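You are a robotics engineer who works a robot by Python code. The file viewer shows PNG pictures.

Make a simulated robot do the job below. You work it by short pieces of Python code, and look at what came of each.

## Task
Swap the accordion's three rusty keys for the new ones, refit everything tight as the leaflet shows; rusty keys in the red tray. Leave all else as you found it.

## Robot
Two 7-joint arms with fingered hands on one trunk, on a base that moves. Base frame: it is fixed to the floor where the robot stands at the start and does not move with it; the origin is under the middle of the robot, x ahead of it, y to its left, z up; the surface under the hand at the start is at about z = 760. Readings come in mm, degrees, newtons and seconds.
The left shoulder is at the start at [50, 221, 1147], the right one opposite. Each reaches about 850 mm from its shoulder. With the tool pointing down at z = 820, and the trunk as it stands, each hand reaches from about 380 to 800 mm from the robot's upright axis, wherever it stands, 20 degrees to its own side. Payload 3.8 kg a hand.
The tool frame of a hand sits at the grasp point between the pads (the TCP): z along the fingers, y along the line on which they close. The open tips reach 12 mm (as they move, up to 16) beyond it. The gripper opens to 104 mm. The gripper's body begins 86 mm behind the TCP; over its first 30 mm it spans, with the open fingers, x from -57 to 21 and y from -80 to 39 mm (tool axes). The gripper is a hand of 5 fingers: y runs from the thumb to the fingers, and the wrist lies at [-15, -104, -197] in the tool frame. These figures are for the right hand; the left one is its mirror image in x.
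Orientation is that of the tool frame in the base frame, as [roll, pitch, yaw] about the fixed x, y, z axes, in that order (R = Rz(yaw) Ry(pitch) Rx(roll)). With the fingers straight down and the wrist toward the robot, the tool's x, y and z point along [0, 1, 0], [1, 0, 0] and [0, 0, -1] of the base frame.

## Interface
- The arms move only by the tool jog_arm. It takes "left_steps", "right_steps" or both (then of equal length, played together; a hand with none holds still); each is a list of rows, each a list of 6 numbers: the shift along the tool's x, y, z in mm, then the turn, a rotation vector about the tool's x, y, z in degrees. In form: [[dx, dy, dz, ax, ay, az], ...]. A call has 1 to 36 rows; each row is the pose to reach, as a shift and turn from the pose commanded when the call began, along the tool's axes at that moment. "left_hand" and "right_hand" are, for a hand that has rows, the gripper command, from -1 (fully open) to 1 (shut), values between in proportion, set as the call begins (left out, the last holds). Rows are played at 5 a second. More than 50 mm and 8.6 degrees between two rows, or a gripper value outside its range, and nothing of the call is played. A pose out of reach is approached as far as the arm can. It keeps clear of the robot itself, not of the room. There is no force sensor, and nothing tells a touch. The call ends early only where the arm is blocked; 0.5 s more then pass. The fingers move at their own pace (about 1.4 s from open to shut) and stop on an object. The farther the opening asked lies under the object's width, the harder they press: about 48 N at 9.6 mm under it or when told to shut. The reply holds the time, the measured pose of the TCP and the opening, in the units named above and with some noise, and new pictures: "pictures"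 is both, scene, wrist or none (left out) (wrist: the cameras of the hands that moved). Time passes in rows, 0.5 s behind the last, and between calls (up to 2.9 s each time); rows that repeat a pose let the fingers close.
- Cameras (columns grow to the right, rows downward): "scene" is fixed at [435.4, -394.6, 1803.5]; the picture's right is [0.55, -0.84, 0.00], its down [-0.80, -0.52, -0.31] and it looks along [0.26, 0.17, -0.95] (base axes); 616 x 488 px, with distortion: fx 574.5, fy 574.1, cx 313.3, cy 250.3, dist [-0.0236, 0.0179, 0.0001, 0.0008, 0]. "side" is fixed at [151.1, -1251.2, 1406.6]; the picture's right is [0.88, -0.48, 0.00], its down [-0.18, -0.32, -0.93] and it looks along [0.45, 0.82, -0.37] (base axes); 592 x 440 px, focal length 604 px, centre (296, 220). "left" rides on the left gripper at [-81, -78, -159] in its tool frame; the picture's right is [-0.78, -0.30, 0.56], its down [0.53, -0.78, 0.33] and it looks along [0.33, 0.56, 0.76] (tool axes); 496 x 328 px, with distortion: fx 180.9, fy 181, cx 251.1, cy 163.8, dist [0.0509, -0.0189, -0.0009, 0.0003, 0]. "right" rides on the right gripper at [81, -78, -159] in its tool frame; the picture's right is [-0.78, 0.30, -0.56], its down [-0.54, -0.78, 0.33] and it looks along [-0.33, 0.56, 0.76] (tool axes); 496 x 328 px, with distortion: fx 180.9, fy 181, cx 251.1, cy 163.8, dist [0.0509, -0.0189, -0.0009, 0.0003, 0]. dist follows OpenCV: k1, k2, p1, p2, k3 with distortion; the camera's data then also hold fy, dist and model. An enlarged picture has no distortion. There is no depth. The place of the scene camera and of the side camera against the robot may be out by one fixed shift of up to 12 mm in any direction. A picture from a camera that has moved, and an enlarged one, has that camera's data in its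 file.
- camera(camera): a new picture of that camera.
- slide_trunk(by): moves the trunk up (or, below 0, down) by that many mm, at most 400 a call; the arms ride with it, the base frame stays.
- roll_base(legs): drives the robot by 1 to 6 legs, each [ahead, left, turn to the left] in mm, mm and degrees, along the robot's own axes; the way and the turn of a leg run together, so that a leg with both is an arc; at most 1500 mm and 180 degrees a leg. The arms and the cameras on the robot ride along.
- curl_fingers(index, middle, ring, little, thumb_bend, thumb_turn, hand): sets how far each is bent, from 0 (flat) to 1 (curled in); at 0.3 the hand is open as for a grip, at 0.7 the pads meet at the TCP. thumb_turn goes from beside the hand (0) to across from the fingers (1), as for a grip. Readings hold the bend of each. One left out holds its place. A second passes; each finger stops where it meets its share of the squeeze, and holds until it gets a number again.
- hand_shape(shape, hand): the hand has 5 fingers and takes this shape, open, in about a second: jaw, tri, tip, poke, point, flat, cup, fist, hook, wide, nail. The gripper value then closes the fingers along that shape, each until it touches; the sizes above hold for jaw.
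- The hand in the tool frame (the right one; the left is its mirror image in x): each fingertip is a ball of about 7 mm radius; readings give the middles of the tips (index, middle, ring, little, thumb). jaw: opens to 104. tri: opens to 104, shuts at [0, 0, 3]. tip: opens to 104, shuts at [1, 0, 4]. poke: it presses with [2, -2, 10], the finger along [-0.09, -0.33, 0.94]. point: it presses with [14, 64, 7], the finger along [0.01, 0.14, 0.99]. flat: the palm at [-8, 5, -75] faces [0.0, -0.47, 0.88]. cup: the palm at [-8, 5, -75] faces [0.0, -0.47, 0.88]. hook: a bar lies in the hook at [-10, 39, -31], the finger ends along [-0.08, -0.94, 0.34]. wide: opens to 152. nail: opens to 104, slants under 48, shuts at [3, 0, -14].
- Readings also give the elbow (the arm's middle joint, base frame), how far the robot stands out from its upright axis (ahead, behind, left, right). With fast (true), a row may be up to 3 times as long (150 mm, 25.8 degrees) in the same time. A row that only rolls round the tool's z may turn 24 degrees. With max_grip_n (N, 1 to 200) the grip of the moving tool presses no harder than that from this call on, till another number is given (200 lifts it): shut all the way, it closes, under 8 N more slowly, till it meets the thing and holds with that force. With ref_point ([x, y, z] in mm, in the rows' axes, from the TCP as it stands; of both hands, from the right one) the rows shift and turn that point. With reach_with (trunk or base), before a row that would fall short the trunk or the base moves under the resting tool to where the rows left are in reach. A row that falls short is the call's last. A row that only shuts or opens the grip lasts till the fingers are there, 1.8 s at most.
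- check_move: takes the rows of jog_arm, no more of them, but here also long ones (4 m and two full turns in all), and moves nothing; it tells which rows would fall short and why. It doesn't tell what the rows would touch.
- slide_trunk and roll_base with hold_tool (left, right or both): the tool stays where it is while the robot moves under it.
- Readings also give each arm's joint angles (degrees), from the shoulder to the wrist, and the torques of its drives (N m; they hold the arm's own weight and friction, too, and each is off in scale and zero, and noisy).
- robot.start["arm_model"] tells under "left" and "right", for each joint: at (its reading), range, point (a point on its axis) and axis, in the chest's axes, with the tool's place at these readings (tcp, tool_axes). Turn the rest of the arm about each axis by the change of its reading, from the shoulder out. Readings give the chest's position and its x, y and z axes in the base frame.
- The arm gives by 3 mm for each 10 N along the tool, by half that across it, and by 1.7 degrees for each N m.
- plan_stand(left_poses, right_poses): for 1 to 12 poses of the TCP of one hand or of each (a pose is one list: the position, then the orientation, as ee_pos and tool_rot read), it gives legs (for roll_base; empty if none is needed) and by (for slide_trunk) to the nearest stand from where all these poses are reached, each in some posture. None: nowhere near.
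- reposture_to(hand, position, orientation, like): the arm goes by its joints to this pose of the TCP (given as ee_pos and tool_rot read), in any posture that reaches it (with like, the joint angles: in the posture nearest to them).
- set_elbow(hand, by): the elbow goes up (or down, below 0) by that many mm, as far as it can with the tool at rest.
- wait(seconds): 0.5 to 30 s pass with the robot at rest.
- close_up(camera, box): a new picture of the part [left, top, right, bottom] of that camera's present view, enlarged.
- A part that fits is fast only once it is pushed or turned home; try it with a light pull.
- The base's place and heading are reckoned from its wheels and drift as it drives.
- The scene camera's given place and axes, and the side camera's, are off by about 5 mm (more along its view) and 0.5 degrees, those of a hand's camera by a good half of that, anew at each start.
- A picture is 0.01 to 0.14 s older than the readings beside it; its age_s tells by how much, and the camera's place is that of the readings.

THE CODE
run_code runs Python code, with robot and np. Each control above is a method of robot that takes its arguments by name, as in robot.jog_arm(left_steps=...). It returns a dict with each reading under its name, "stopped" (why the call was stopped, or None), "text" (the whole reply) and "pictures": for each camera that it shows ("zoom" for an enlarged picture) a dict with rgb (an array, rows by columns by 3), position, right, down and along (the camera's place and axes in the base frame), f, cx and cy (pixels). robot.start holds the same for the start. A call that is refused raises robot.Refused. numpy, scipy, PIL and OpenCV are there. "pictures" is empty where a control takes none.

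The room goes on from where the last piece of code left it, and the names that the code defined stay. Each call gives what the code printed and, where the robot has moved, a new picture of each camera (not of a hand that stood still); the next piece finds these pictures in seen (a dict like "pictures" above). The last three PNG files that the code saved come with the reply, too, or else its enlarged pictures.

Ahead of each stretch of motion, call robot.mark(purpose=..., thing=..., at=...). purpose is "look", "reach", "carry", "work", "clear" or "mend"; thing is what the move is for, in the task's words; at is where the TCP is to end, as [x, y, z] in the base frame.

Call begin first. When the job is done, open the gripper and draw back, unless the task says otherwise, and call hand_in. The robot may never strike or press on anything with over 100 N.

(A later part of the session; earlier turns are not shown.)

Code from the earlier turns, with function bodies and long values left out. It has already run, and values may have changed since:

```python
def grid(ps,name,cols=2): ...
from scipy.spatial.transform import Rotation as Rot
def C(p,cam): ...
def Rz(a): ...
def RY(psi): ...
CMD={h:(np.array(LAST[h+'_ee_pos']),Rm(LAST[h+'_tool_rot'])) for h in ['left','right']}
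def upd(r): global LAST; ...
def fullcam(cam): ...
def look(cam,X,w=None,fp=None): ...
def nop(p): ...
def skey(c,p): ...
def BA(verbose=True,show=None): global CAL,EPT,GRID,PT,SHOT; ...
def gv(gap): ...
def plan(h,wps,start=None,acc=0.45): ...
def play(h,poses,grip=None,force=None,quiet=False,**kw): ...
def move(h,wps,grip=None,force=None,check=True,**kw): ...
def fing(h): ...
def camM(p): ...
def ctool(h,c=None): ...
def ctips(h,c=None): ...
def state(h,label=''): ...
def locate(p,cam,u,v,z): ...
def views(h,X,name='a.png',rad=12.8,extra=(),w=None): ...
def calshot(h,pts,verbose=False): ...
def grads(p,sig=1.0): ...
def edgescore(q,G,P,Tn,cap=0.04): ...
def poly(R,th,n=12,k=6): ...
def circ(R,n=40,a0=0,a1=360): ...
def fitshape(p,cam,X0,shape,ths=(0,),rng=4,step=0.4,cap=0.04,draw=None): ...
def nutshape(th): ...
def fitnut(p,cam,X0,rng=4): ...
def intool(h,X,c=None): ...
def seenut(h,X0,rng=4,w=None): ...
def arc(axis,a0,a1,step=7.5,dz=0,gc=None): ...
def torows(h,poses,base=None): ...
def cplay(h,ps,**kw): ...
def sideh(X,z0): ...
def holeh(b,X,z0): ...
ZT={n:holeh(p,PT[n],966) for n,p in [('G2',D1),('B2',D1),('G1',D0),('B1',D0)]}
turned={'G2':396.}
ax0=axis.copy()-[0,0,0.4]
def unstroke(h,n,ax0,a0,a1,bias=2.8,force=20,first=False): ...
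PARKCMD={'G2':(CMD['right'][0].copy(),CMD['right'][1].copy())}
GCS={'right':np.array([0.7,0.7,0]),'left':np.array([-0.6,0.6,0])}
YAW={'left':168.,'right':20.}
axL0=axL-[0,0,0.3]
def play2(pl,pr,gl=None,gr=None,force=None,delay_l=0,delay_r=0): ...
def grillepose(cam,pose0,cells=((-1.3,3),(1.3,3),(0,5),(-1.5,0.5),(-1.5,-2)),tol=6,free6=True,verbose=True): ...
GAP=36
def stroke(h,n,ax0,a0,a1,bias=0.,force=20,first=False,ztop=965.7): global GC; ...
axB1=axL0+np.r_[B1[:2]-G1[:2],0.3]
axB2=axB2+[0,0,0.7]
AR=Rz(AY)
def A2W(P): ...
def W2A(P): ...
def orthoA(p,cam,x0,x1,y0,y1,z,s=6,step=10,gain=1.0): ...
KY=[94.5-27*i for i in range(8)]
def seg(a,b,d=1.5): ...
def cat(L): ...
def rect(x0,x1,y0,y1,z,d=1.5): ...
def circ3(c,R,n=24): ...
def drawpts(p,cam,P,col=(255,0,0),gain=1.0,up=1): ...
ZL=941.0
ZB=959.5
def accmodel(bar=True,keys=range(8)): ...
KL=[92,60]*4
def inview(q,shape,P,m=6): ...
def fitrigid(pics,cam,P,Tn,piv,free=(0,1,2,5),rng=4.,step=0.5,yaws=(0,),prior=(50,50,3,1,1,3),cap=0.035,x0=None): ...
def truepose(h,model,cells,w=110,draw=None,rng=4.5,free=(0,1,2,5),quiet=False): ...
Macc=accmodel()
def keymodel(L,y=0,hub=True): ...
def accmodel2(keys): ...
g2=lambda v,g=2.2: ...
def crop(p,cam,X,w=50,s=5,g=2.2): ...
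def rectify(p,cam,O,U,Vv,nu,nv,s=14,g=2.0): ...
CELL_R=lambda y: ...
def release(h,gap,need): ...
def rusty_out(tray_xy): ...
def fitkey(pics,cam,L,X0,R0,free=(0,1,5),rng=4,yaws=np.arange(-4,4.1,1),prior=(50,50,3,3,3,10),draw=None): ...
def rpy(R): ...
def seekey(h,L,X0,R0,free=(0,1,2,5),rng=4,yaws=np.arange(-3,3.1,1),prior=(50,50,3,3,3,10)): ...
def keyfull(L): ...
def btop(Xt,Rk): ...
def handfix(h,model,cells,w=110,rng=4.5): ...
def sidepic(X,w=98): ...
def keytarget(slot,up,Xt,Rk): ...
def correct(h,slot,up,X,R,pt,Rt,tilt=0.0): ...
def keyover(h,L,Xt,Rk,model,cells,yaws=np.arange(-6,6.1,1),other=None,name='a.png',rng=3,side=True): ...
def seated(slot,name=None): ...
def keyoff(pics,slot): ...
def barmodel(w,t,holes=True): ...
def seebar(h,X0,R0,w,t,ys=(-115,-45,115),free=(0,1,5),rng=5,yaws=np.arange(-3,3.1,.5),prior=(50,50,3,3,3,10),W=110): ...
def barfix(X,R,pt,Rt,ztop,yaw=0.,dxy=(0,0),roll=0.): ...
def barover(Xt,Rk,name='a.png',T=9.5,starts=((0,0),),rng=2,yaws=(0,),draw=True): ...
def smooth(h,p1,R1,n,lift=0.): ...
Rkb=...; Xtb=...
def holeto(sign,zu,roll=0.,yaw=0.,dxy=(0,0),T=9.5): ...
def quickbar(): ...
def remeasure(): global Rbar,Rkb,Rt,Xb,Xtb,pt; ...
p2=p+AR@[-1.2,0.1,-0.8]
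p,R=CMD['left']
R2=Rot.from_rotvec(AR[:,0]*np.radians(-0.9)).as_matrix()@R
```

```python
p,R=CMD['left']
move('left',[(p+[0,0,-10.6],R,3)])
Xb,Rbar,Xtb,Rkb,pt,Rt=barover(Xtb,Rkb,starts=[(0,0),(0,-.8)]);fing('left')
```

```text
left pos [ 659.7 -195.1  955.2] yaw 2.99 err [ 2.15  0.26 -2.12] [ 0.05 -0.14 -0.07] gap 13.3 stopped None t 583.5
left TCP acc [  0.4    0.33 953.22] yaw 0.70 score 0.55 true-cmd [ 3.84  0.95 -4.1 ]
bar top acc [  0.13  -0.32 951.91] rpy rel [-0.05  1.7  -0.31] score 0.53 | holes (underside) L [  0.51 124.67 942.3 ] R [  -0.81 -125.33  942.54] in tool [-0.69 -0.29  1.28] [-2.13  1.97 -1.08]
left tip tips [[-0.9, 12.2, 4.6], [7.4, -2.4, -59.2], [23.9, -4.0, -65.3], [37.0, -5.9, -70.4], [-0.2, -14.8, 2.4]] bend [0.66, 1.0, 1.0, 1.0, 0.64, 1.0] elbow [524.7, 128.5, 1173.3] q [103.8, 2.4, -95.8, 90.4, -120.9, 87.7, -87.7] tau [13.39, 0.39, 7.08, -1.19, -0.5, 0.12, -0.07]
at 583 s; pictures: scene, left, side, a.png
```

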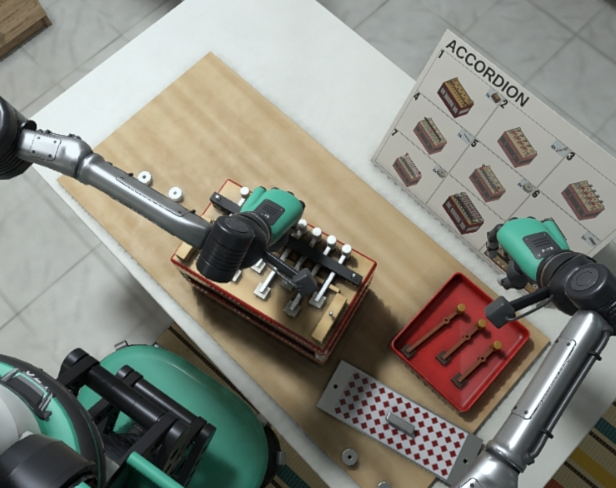

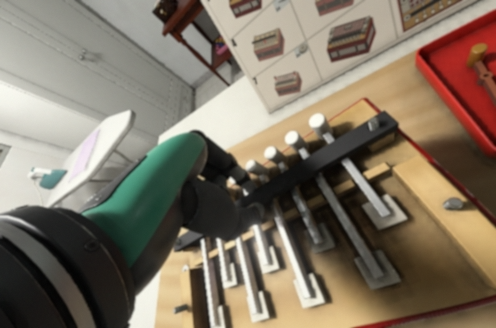

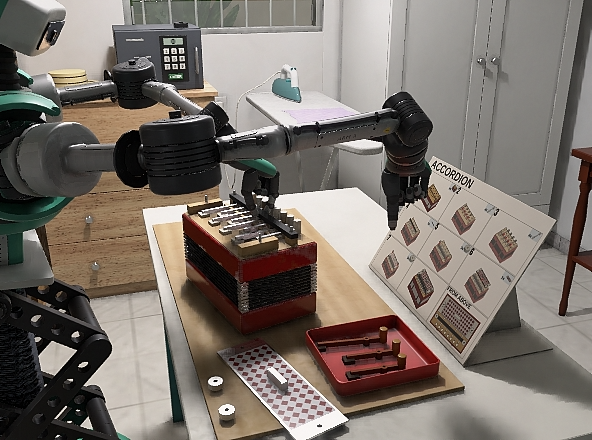

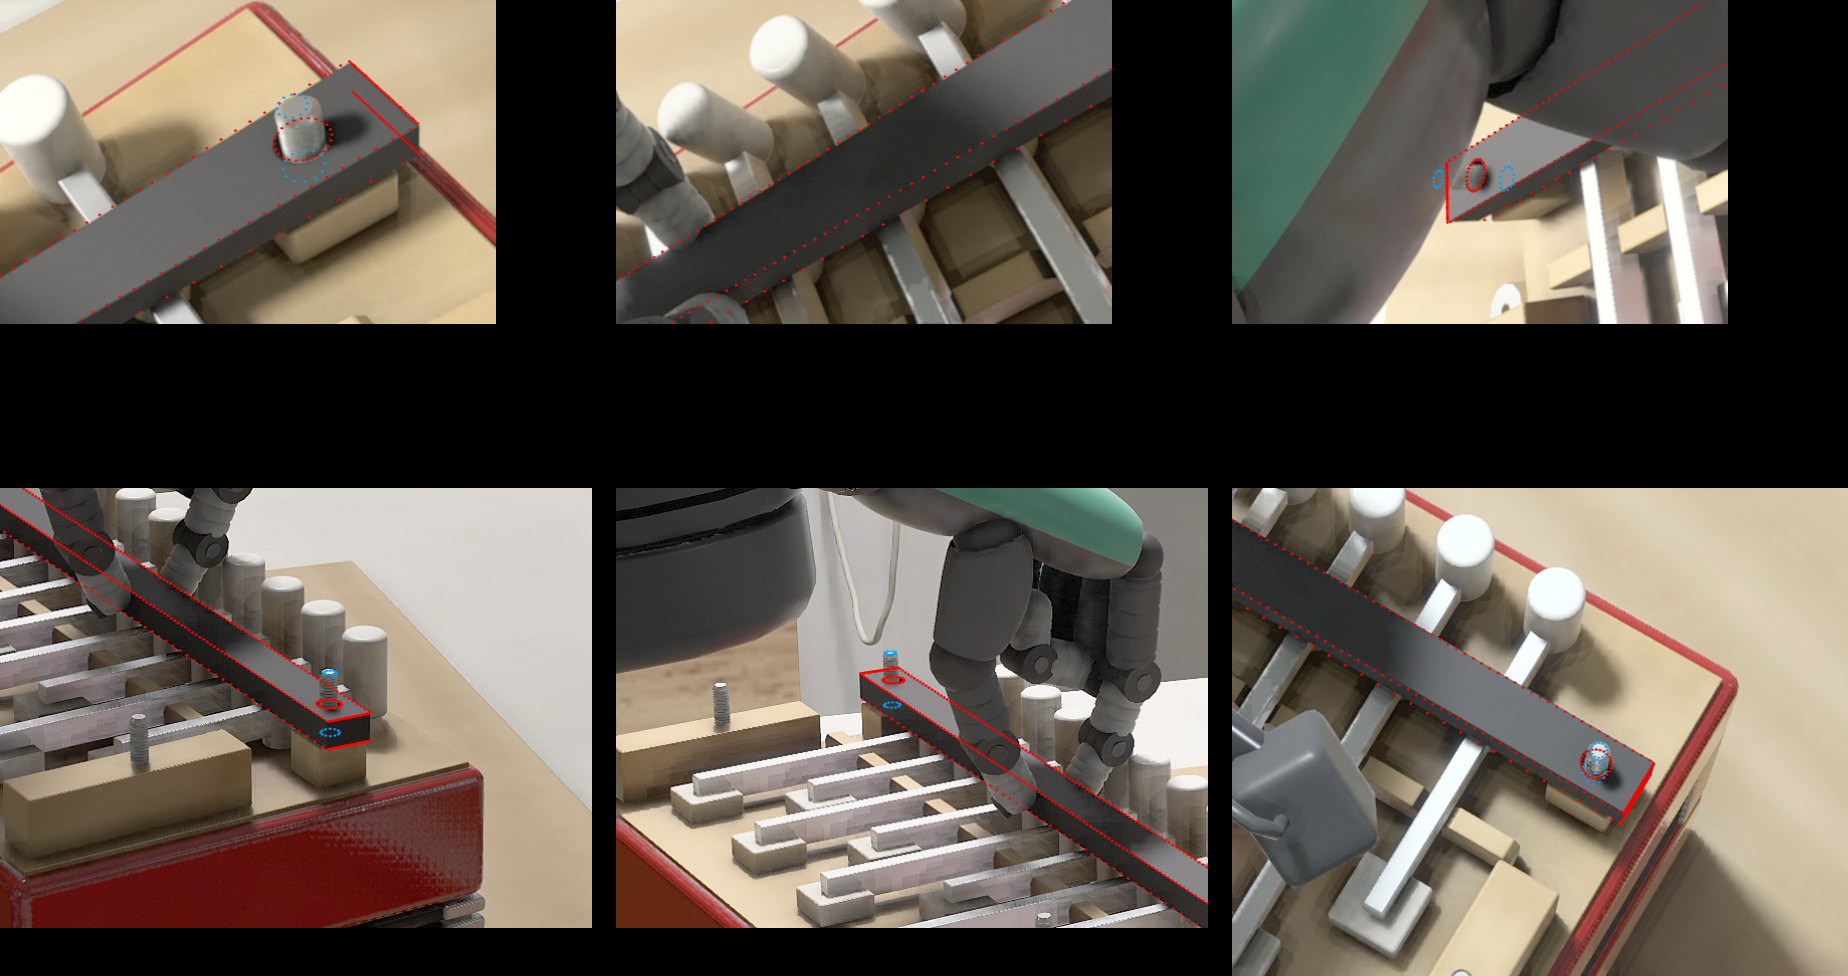

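```python
p,R=CMD['left']
robot.mark(purpose='clear',thing='black bar',at=[660,-150,1015])
release('left',20.5,33)
move('left',[(p+[0,0,20],R,10),(p+[0,8,48],R,22),(np.array([660,-150,1018.]),RY(12),30)])
upd(robot.hand_shape(shape='tri',hand='left'));upd(robot.hand_shape(shape='tri',hand='right'))
print(PARKCMD);print(axL0,axB1,ax0,axB2,ZT,turned,YAW,GAP)
ims=[]
for y in(-80,80):
    b=sidepic(A2W([-10,y,945]));ims.append(drawpts(b,'side',A2W(Macc[0]),gain=1.5,up=1.3))
grid(ims,'a.png',2)
```

```text
released: tips apart 33.8 t 584.8
left pos [ 661.9 -150.  1015. ] yaw 11.90 err [ 1.9  0.  -3. ] [-0.04 -0.31 -0.1 ] gap 19.5 stopped None t 586.5
{'G2': (array([ 439. , -464.5,  780.6]), array([[-0.64,  0.77,  0.  ],
       [ 0.77,  0.64,  0.  ],
       [ 0.  ,  0.  , -1.  ]])), 'G1': (array([662.2,  75. , 783.5]), array([[-0.17, -0.98,  0.  ],
       [-0.98,  0.17,  0.  ],
       [ 0.  ,  0.  , -1.  ]])), 'grille': (array([ 528. , -504. ,  782.4]), array([[-0.04,  1.  ,  0.  ],
       [ 1.  ,  0.04,  0.  ],
       [ 0.  ,  0.  , -1.  ]])), 'B1': (array([657. , 148. , 784.6]), array([[-0.14, -0.99,  0.  ],
       [-0.99,  0.14,  0.  ],
       [ 0.  ,  0.  , -1.  ]])), 'B2': (array([ 430. , -539. ,  780.7]), array([[-0.98, -0.17,  0.  ],
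       [-0.17,  0.98,  0.  ],
       [ 0.  ,  0.  , -1.  ]])), 'bar': (array([577. , 115. , 781.5]), array([[-0.04,  1.  ,  0.  ],
       [ 1.  ,  0.04,  0.  ],
       [ 0.  ,  0.  , -1.  ]]))}
[584.51 -72.86 970.02] [652.72 -69.87 970.32] [ 593.28 -322.    966.85] [ 661.25 -319.53  968.05] {'G2': np.float64(965.6079292002694), 'B2': np.float64(966.2936314404841), 'G1': np.float64(965.2559183768353), 'B1': np.float64(965.7303684052067)} {'G2': 1596.0, 'G1': 1488.0, 'B1': 1512.0, 'B2': 1512.0} {'left': np.float64(2.276272260119374), 'right': 155} 36
at 588 s; pictures: scene, right, left, side, a.png
```

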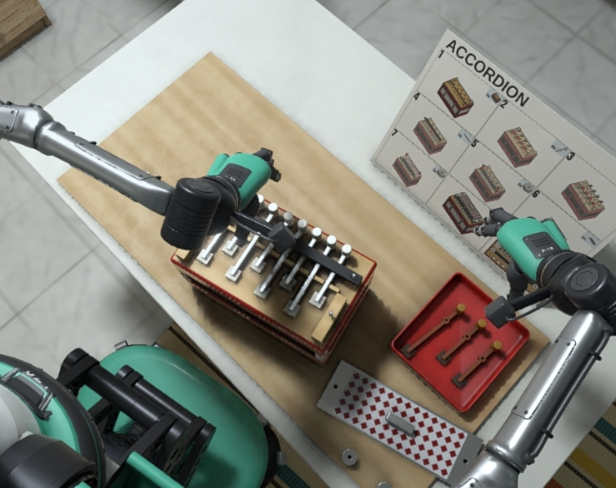

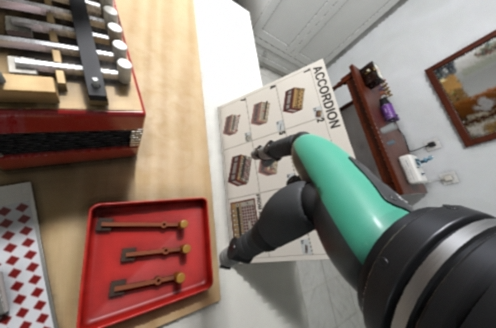

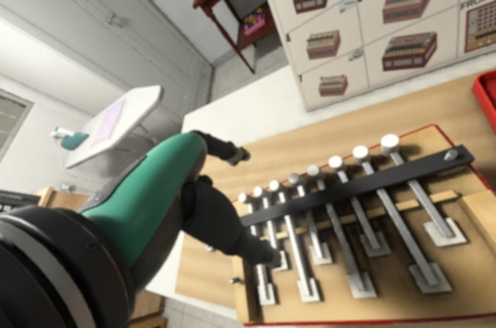

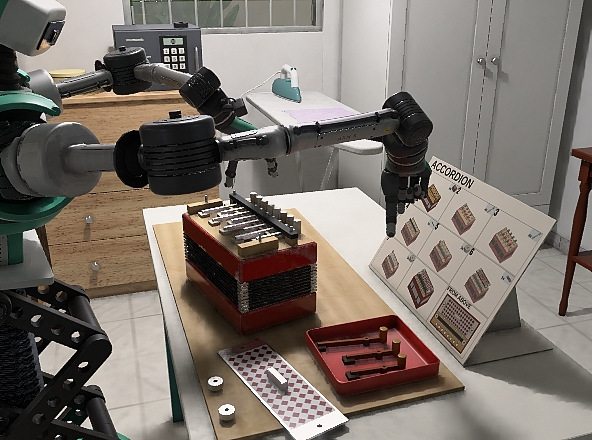

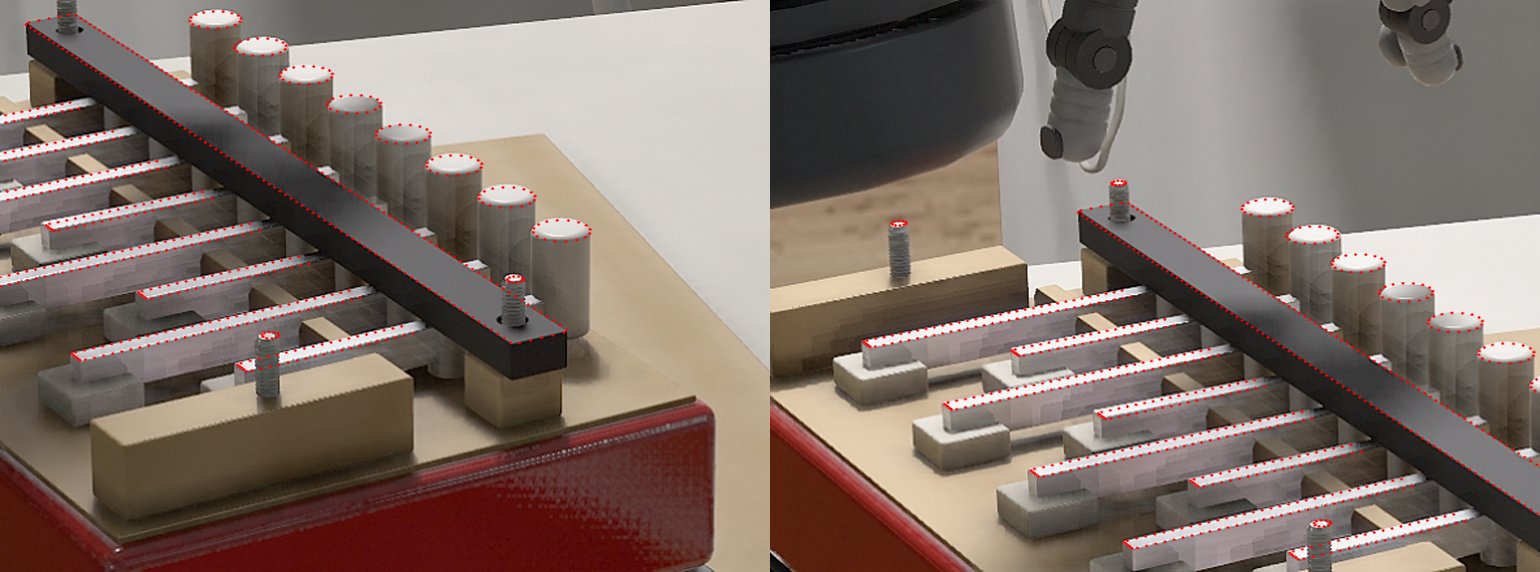

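```python
hl=np.array([655.5,146.5,818.]);hr=np.array([429.,-539.,815.])
pl=plan('left',[(np.array([660,-30,1018.]),RY(45),42,8.2),(np.array([658,110,975.]),RY(80),42,8.2),(np.array([656,146,880.]),RY(108),42,8.2),(hl,RY(117),30,8.2)])
pr=plan('right',[(np.array([600,-530,950.]),RY(70),42,8.2),(np.array([450,-540,865.]),RY(96),42,8.2),(hr,RY(100),26,8.2)])
robot.mark(purpose='reach',thing='bar nuts',at=list(hl))
play2(pl,pr,gl=gv(38),gr=gv(38))
NL=seenut('left',np.r_[PT['pB1'][:2],780.5],rng=6);NR=seenut('right',np.r_[PT['pB2'][:2],780.5],rng=6)
grid([NL[3],NR[3]],'a.png',2);fing('left');fing('right');print(ctool('left')[0],ctool('right')[0])
```

```text
left pos [657.2 144.9 815.1] yaw 117.00 err [ 1.7 -1.6 -2.9] [0.22 0.   0.  ] gap 38.7 stopped None t 592.6
right pos [ 430.7 -539.4  814.6] yaw 100.20 err [ 1.7 -0.4 -0.4] [-0.51  0.01  0.2 ] gap 37.9 stopped None t 592.6
nut [660.69 147.16 780.5 ] facet 27.2 score 0.50 in tool [-2.27 -0.22 31.38]
nut [ 428.86 -538.44  780.5 ] facet 0.1 score 0.74 in tool [ 2.21  2.1  33.76]
left tri tips [[-7.7, 26.3, 4.0], [9.0, 25.6, 4.0], [24.9, -7.2, -55.7], [35.4, -7.1, -62.7], [-0.3, -26.7, 2.6]] bend [0.55, 0.55, 0.95, 0.96, 0.55, 1.0] elbow [508.6, 257.3, 1160.1] q [104.8, 26.8, -123.4, 84.2, -85.6, 97.7, -9.1] tau [15.27, 0.07, 5.95, -1.88, -0.02, 0.83, -0.07]
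right tri tips [[9.0, 26.0, 3.5], [-9.1, 24.5, 4.2], [-25.4, -6.7, -55.2], [-36.4, -7.0, -62.6], [0.3, -27.2, 2.3]] bend [0.55, 0.56, 0.95, 0.96, 0.55, 1.0] elbow [173.6, -578.5, 1121.3] q [107.0, 107.6, -118.9, 100.1, 118.7, -83.9, -113.8] tau [1.54, -1.63, 6.22, 0.8, 0.5, -0.33, 0.08]
[658.48 146.21 811.87] [ 431.36 -539.93  814.27]
at 593 s; pictures: scene, right, left, side, a.png
```

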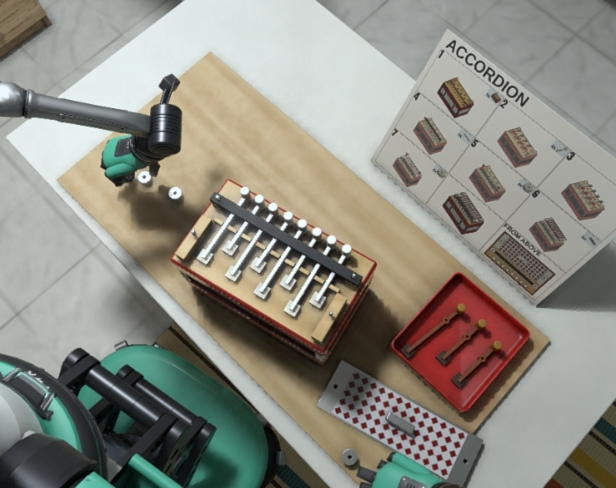

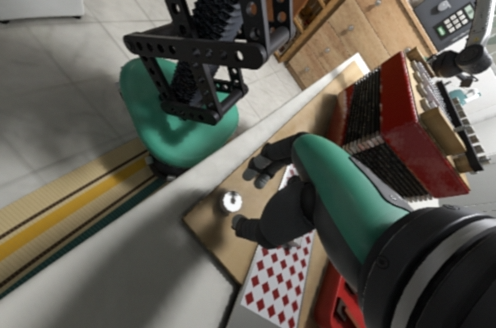

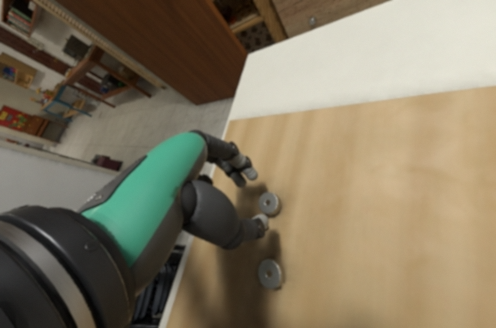

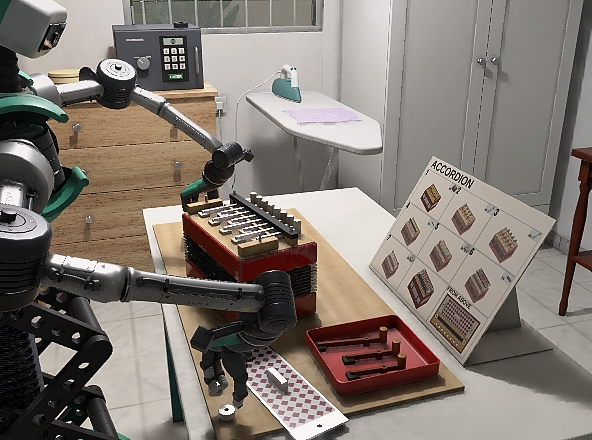

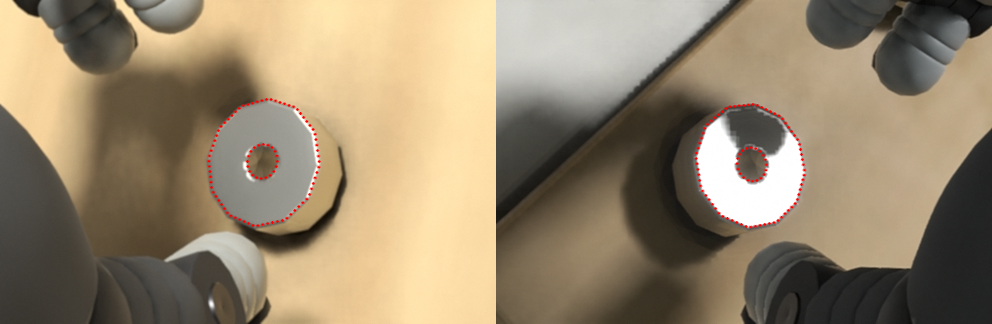

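```python
tg={}
for h,N in(('left',NL),('right',NR)):
    p,R=CMD[h];tg[h]=p+R@(N[2]-np.array(GCS[h])-[0,0,-0.3])
robot.mark(purpose='reach',thing='bar nuts',at=list(tg['left']))
P_={h:plan(h,[(tg[h]+[0,0,10],CMD[h][1],14),(tg[h],CMD[h][1],6)]) for h in tg}
play2(P_['left'],P_['right'])
NL=seenut('left',NL[0],rng=3);NR=seenut('right',NR[0],rng=3)
assert np.linalg.norm((NL[2]-GCS['left'])[:2])<2.6 and np.linalg.norm((NR[2]-GCS['right'])[:2])<2.6
play2([CMD['left']],[CMD['right']],gl=1.0,gr=1.0,force=20)
robot.mark(purpose='carry',thing='bar nuts',at=list(tg['left']+[0,0,35]))
P_={h:plan(h,[(tg[h]+[0,0,35],CMD[h][1],14)]) for h in tg}
play2(P_['left'],P_['right'])
NN={}
for h in tg:
    pt,Rt=ctool(h);NN[h]=seenut(h,pt+Rt@(np.array(GCS[h])+[0,0,(NL if h=='left' else NR)[2][2]]),rng=3);fing(h)
grid([NL[3],NR[3],NN['left'][3],NN['right'][3]],'a.png',2)
```

```text
left pos [657.6 146.2 784.3] yaw 117.00 err [ 0.24 -0.33 -2.02] [0.18 0.09 0.  ] gap 38.7 stopped None t 594.0
right pos [ 429.6 -540.3  781.5] yaw 100.10 err [ 2.33 -2.41  0.56] [-0.31  0.05  0.1 ] gap 37.6 stopped None t 594.0
nut [660.51 146.47 780.5 ] facet 27.4 score 0.53 in tool [0.78 0.91 0.08]
nut [ 428.62 -539.41  780.5 ] facet 1.4 score 0.70 in tool [ 0.03 -0.25 -0.24]
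left pos [657.7 146.2 784.3] yaw 117.00 err [ 0.34 -0.33 -2.02] [0.18 0.09 0.  ] gap 19.2 stopped None t 595.3
right pos [ 429.5 -540.1  781.6] yaw 100.10 err [ 2.23 -2.21  0.66] [-0.31  0.05  0.1 ] gap 18.6 stopped None t 595.3
left pos [659.7 145.3 818.2] yaw 117.00 err [ 2.34 -1.23 -3.12] [0.22 0.   0.  ] gap 16.7 stopped None t 596.7
right pos [ 430.  -539.7  815.1] yaw 100.10 err [ 2.73 -1.81 -0.84] [-0.21  0.06  0.1 ] gap 16.3 stopped None t 596.7
nut [660.01 146.59 816.76] facet 24.5 score 0.42 in tool [1.08 0.69 0.07]
left tri tips [[-8.0, 14.9, 3.7], [9.3, 16.0, 3.6], [24.6, -4.5, -64.5], [37.2, -6.5, -69.9], [0.0, -17.2, 2.8]] bend [0.65, 0.64, 1.0, 1.0, 0.63, 1.0] elbow [507.2, 258.2, 1159.5] q [104.8, 26.9, -122.7, 83.8, -85.7, 98.3, -9.5] tau [15.45, -0.43, 5.9, -2.3, -0.05, 0.94, -0.12]
nut [ 428.42 -538.09  815.85] facet 0.2 score 0.60 in tool [ 1.15  1.37 -0.23]
right tri tips [[9.2, 16.0, 3.5], [-8.9, 13.0, 3.0], [-25.1, -4.4, -66.3], [-37.2, -6.9, -70.2], [-0.3, -16.0, 2.2]] bend [0.63, 0.66, 1.0, 1.0, 0.62, 1.0] elbow [172.7, -581.9, 1125.8] q [105.3, 107.6, -117.7, 100.3, 119.3, -83.6, -114.0] tau [2.23, -2.09, 6.41, 0.57, 0.6, -0.5, 0.02]
at 597 s; pictures: scene, right, left, side, a.png
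```

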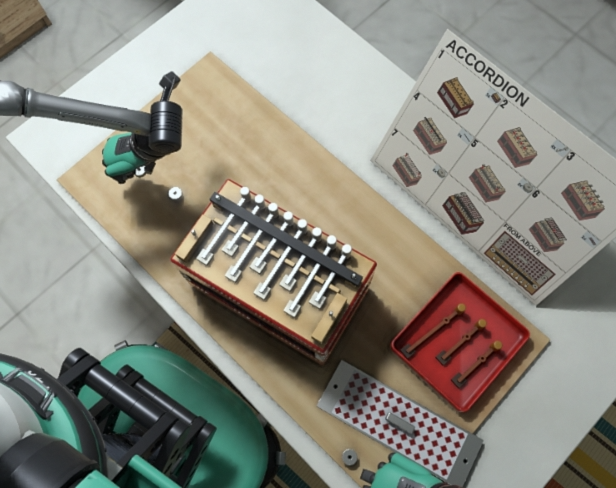

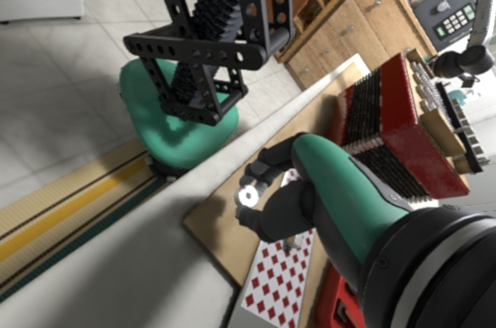

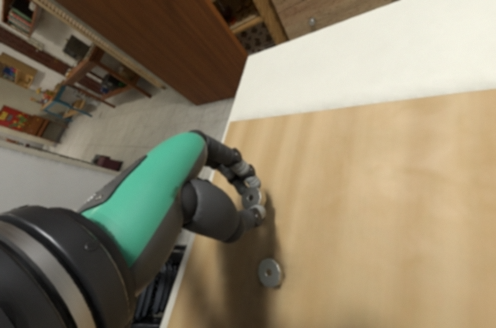

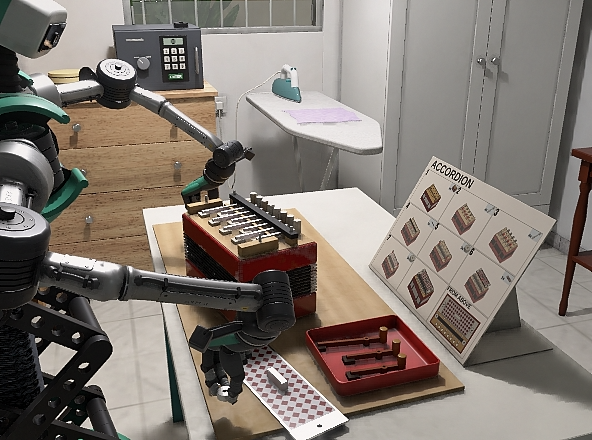

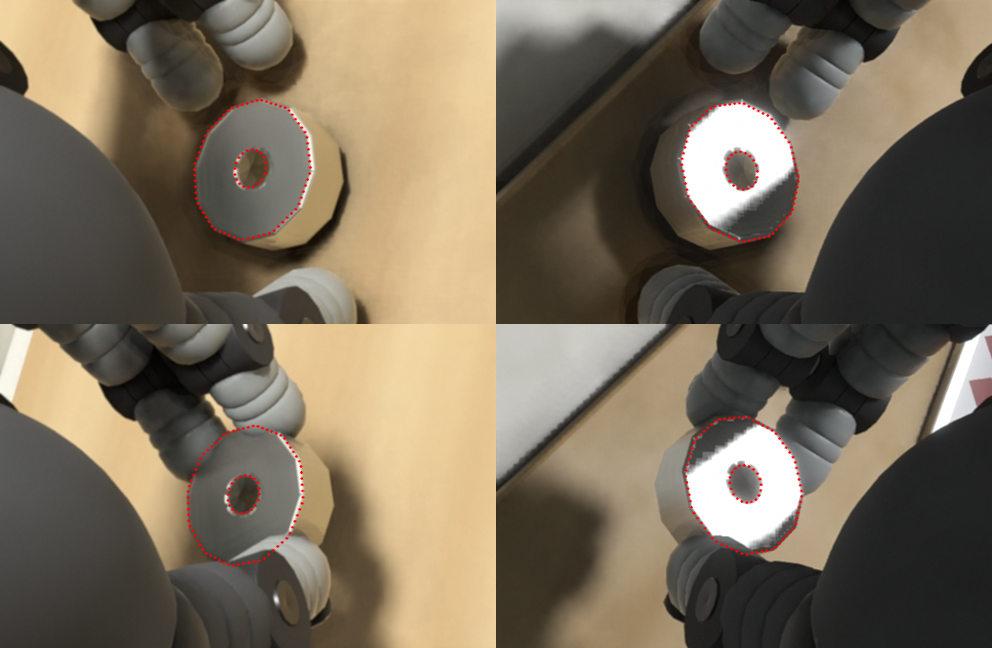

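```python
RT=RY(153);pT=axB2+[0,0,15.5]-RT@NN['right'][2]*[1,1,0]
pr=plan('right',[(np.array([470,-520,905.]),RY(110),42,8.2),(np.array([560,-450,995.]),RY(130),42,8.2),(pT+[-12,-12,22],RY(150),42,8.2),(pT+[0,0,10],RT,16),(pT,RT,8)])
pl=plan('left',[(np.array([658,140,930.]),RY(140),30,8.2),(np.array([658,95,1005.]),RY(172),30,8.2)])
robot.mark(purpose='carry',thing='bar nut (right)',at=list(pT))
play2(pl,pr)
c=fullcam('right');S=A2W([0,-125,962.6])
a=look('right',S+[0,0,5],fp=c,w=110);b=sidepic(S+[0,0,8])
grid([drawpts(a,'right',A2W(Macc[0]),gain=1.3,up=1.4),drawpts(b,'side',A2W(Macc[0]),gain=1.3,up=1.4)],'a.png',2)
```

```text
left pos [ 660.3   94.5 1001.6] yaw 172.00 err [ 2.3 -0.5 -3.4] [-0.06  0.31 -0.  ] gap 16.0 stopped None t 600.4
right pos [ 664.1 -319.4  982.6] yaw 153.00 err [ 1.11 -0.28 -0.95] [ 0.    0.45 -0.  ] gap 16.3 stopped None t 600.4
at 600 s; pictures: scene, right, left, side, a.png
```

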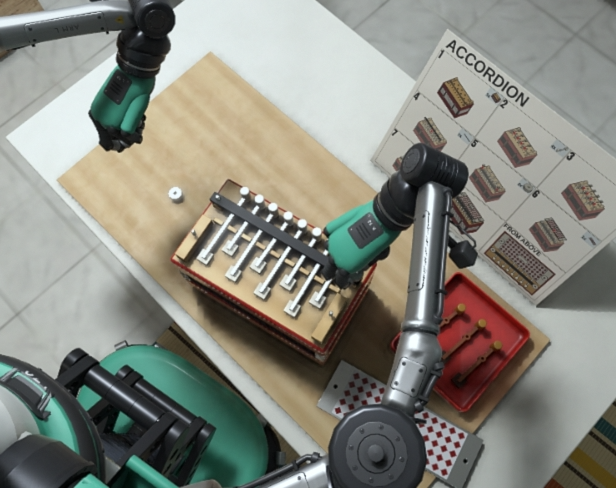

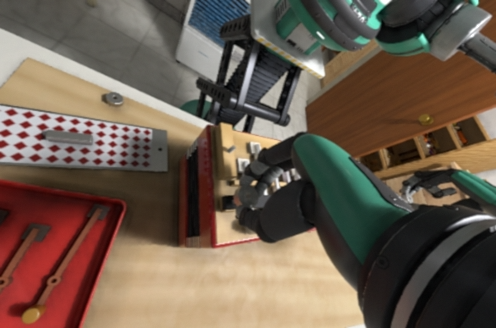

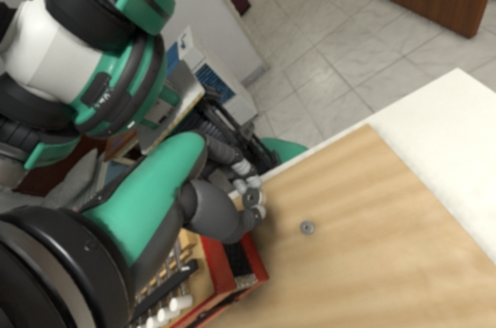

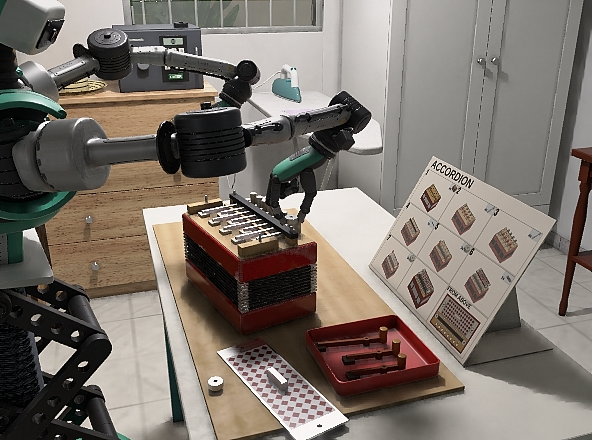

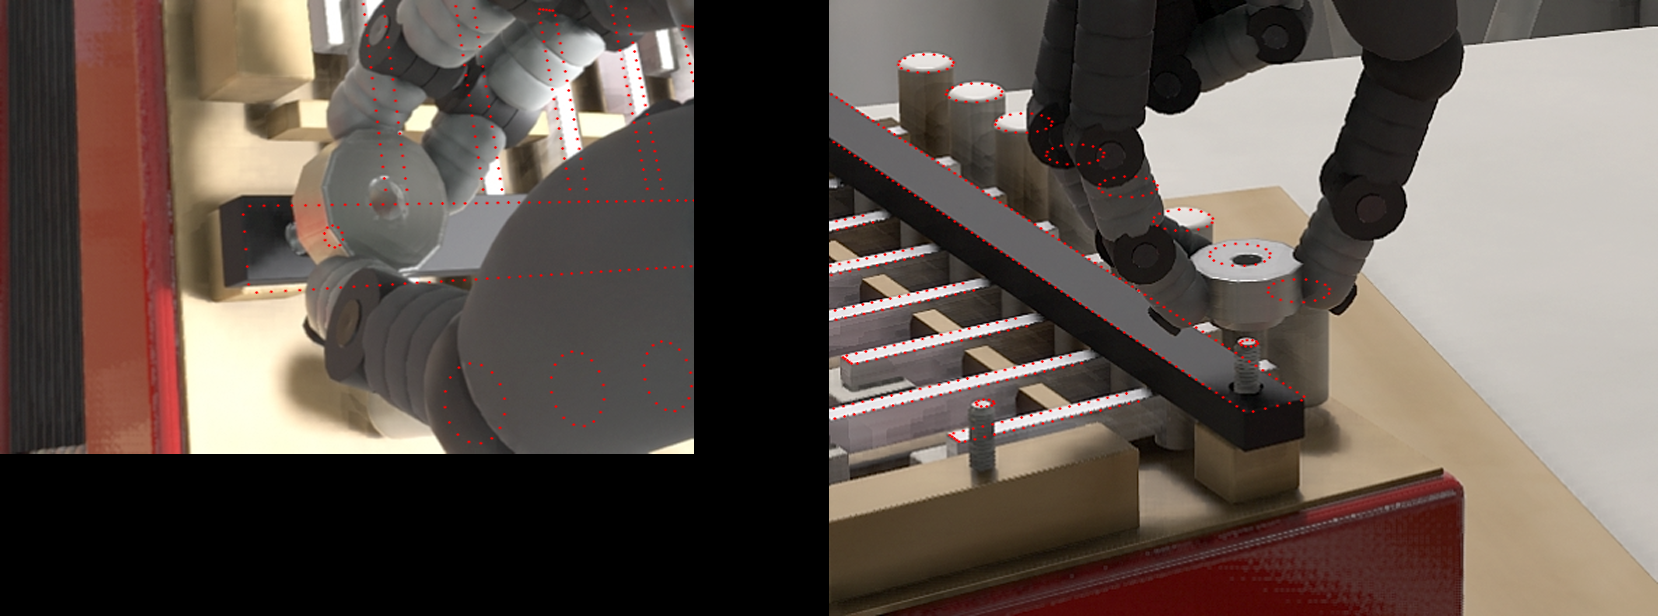

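```python
def nutover(h,n,model,cells,t0,name='a.png',rng=3.5):
    """place of the held nut's top against the accordion: hand camera tied to the local model, plus side camera"""
    S=A2W([0 if n[0]=='B' else -68,125 if n[1]=='1' else -125,962.6])
    c=fullcam(h);pics=[look(h,A2W(x),fp=c,w=100) for x in cells];P=A2W(model[0]);Tn=model[1]@AR.T
    p,R=ctool(h,c);x,s,fn,Rr=fitrigid(pics,h,P,Tn,p.copy(),free=(0,1,2,5),rng=rng,prior=(50,50,1.5,1,1,.7))
    pt=p-Rr.T@x[:3];Rt=Rr.T@R
    def fix(pic):
        q=C(pic,h);q['position']=p+Rr.T@(q['position']-p-x[:3])
        for k in ['right','down','along']: q[k]=Rr.T@q[k]
        q['cam']='id';return q
    X0=pt+Rt@t0;a=fix(look(h,fn(X0),fp=c,w=83));b=sidepic(X0)
    X,th,s1,im=fitnut(a,'id',X0,3)
    Pn,Tt=nutshape(th);Pn=np.c_[Pn[:,:2],np.zeros(len(Pn))];Tt=np.c_[Tt[:,:2],np.zeros(len(Tt))]
    res=[]
    for dz in(-1.5,0,1.5):
        d=X-a['position'];Xs=X+d*dz/d[2]
        x2,s2,fn2,_=fitrigid([a,b],'id',Xs+Pn,Tt,Xs.copy(),free=(0,1,2),prior=(50,50,50,3,3,3),x0=np.zeros(6));res.append((s2,Xs+x2[:3]))
    s2,X=max(res,key=lambda r:r[0]);t=Rt.T@(X-pt)
    print('camera fix',x,'score %.2f'%s,'| nut top',X,'off the stud',(X-S)[:2],'bottom above stud top %.1f'%(X[2]-14-962.6),'facet %.1f'%th,'score %.2f'%s2,'in tool',t)
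    ims=[drawpts(q,'id',P,gain=1.3) for q in map(fix,pics)]+[drawpts(q,q['cam'],np.r_[X+Pn,S+circ3([0,0,0],2,10)[0]],gain=1.3) for q in(a,b)]
    grid(ims,name,3)
    return X,S,t,th
def barends(sign,dx=0,dy=0):
    L=[seg([s+dx,sign*137.5+dy,951.8],[s+dx,sign*85,951.8],1.2) for s in(-8,8)]+[seg([-8+dx,sign*137.5+dy,951.8],[8+dx,sign*137.5+dy,951.8],.5),circ3([-68,sign*125,962.6],2,30)]
    for i in ((0,1,2) if sign>0 else (7,6,5)):
        y=KY[i];L+=[seg([-KL[i],y+s,ZL],[-12,y+s,ZL],2.5) for s in(-2.8,2.8)]+[seg([-KL[i],y-2.8,ZL],[-KL[i],y+2.8,ZL],1),circ3([32,y,ZB-1],7.3,16)]
    return cat(L)
MB2=barends(-1,-0.6,-0.3);MB1=barends(1,0.4,-0.3)
Xn,S,tn,th=nutover('right','B2',MB2,[[0,-125,952],[-65,-110,950]],NN['right'][2])
```

```text
camera fix [-0.99 -0.6   1.76  0.    0.    0.41] score 0.28 | nut top [ 664.39 -322.36  983.96] off the stud [-1.57 -2.7 ] bottom above stud top 7.4 facet 23.8 score 0.58 in tool [ 3.7  0.1 -3.7]
at 600 s; pictures: a.png
```

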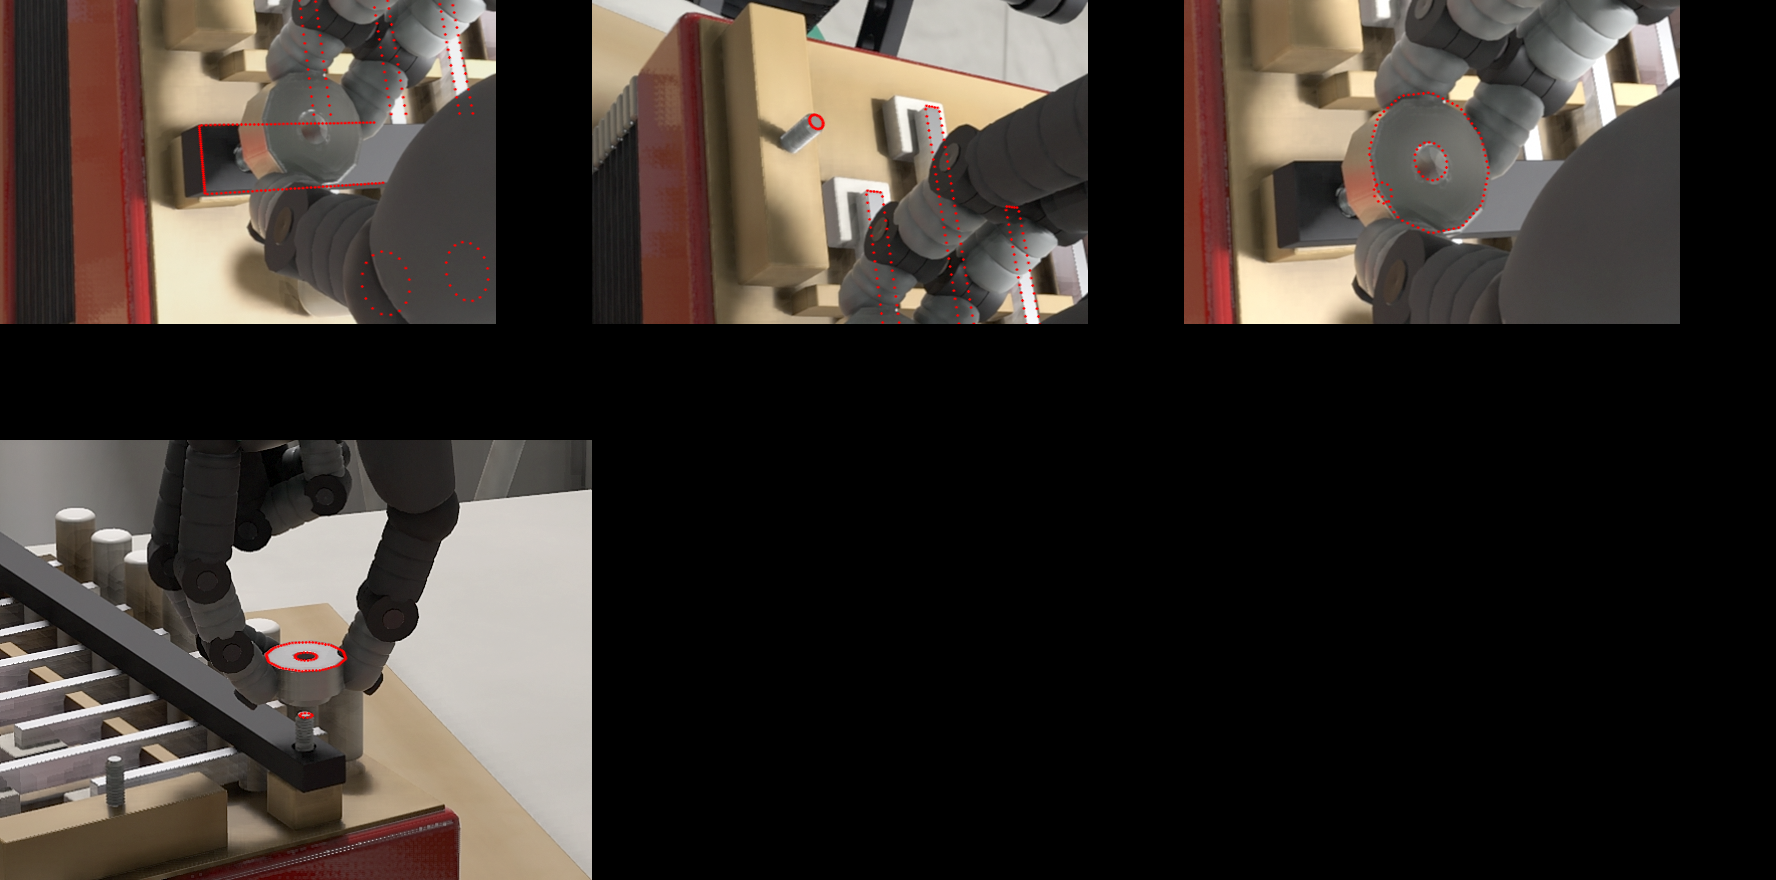

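```python
p,R=CMD['right'];p2=p+[1.4,2.3,-5.8]
robot.mark(purpose='carry',thing='bar nut (right)',at=list(p2))
move('right',[(p2,R,3)])
Xn,S,tn,th=nutover('right','B2',MB2,[[0,-125,952],[-65,-110,950]],np.array([2.8,0,-3.]))
```

```text
right pos [ 666.9 -317.1  977.7] yaw 153.00 err [ 2.51 -0.28 -0.05] [ 0.    0.45 -0.  ] gap 16.3 stopped None t 601.5
camera fix [-1.18 -4.92  0.5   0.    0.   -0.39] score 0.30 | nut top [ 666.6  -317.04  981.55] off the stud [0.64 2.62] bottom above stud top 5.0 facet 21.8 score 0.40 in tool [ 3.5  -0.87 -4.27]
at 602 s; pictures: scene, right, side, a.png
```

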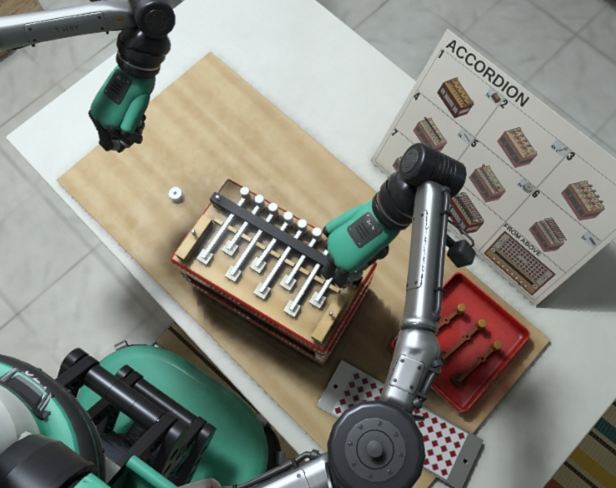

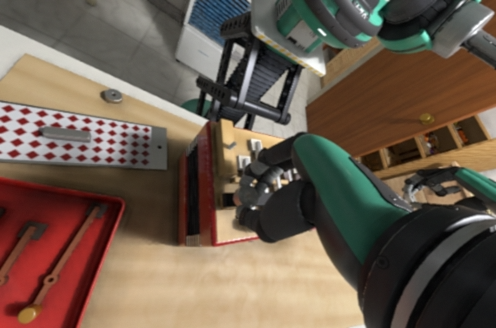

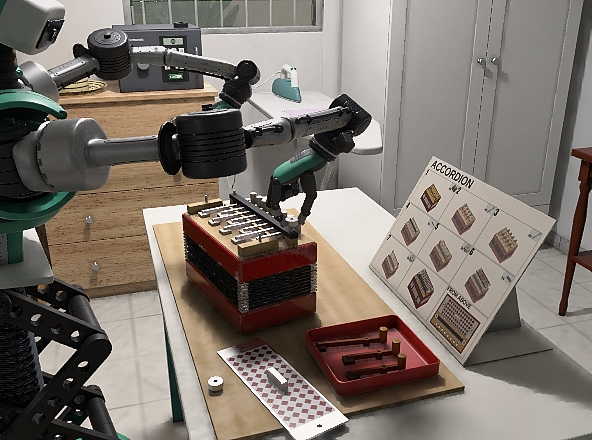

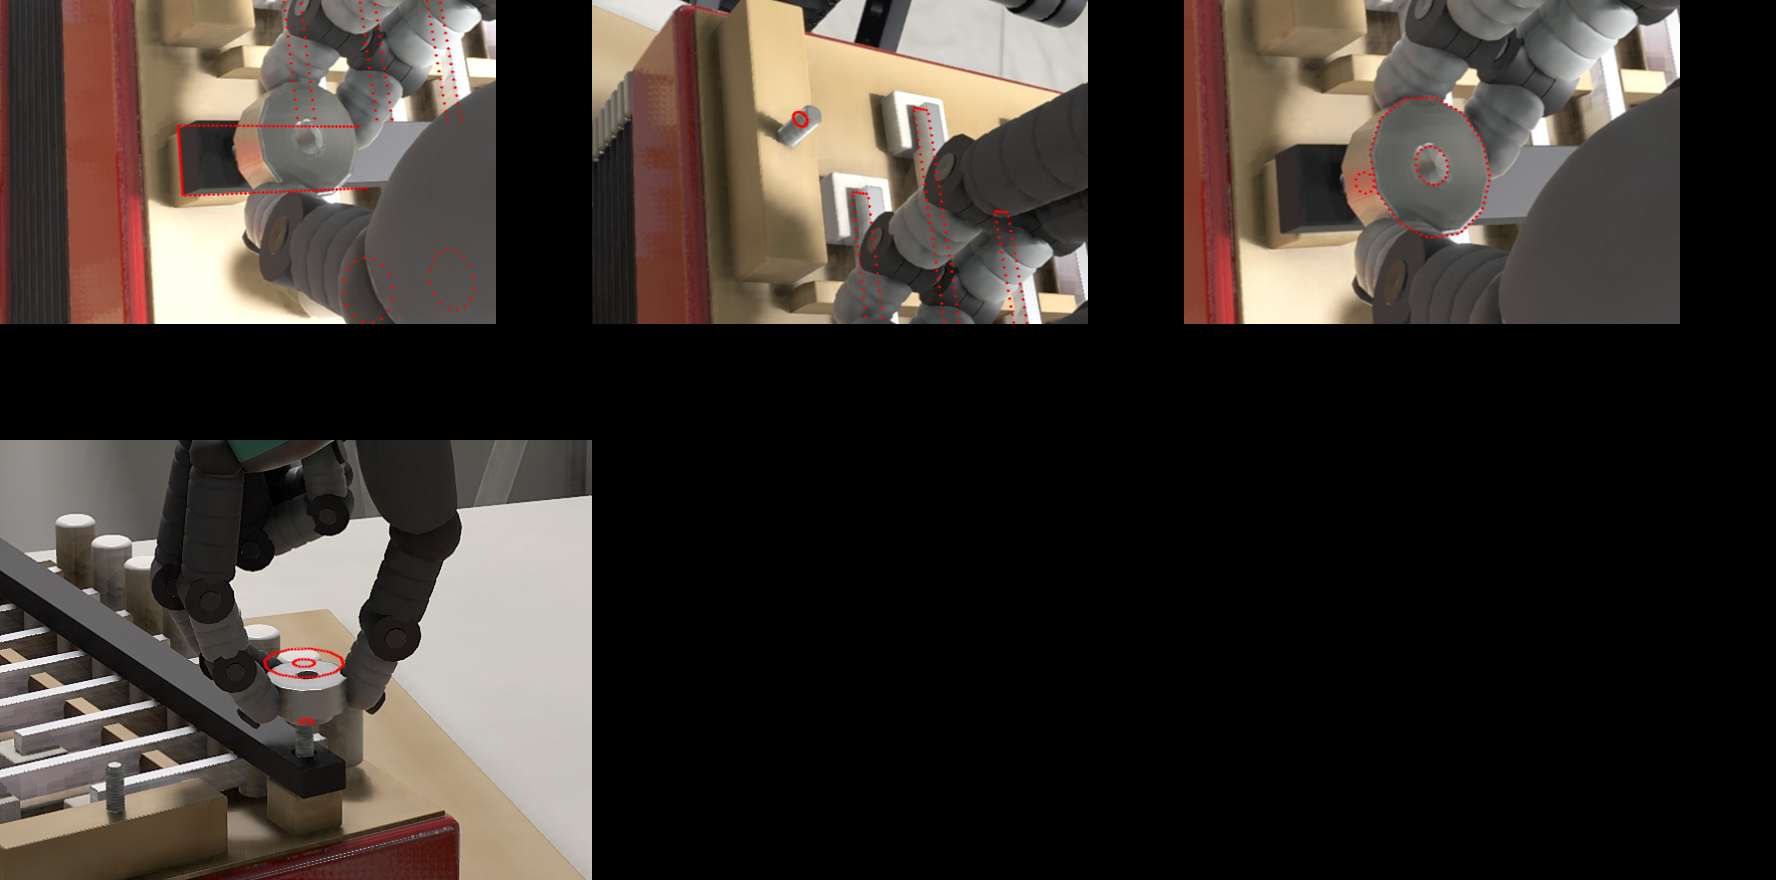

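```python
MB2=cat([barends(-1,-0.6,-0.3),seg([-8.6,-137.8,942],[7.4,-137.8,942],.5)]+[circ3([-68,-125,962.6],2,30)])
MB1=cat([barends(1,0.4,-0.3)]+[circ3([-68,125,962.6],2,30)])
Xn,S,tn,th=nutover('right','B2',MB2,[[0,-125,952],[-65,-110,950]],np.array([2.8,0,-3.]),rng=3)
```

```text
camera fix [-2.31 -1.26  2.99  0.    0.    0.15] score 0.33 | nut top [ 666.61 -320.03  978.18] off the stud [ 0.64 -0.37] bottom above stud top 1.6 facet 18.2 score 0.57 in tool [ 3.42  0.43 -3.37]
at 602 s; pictures: a.png
```

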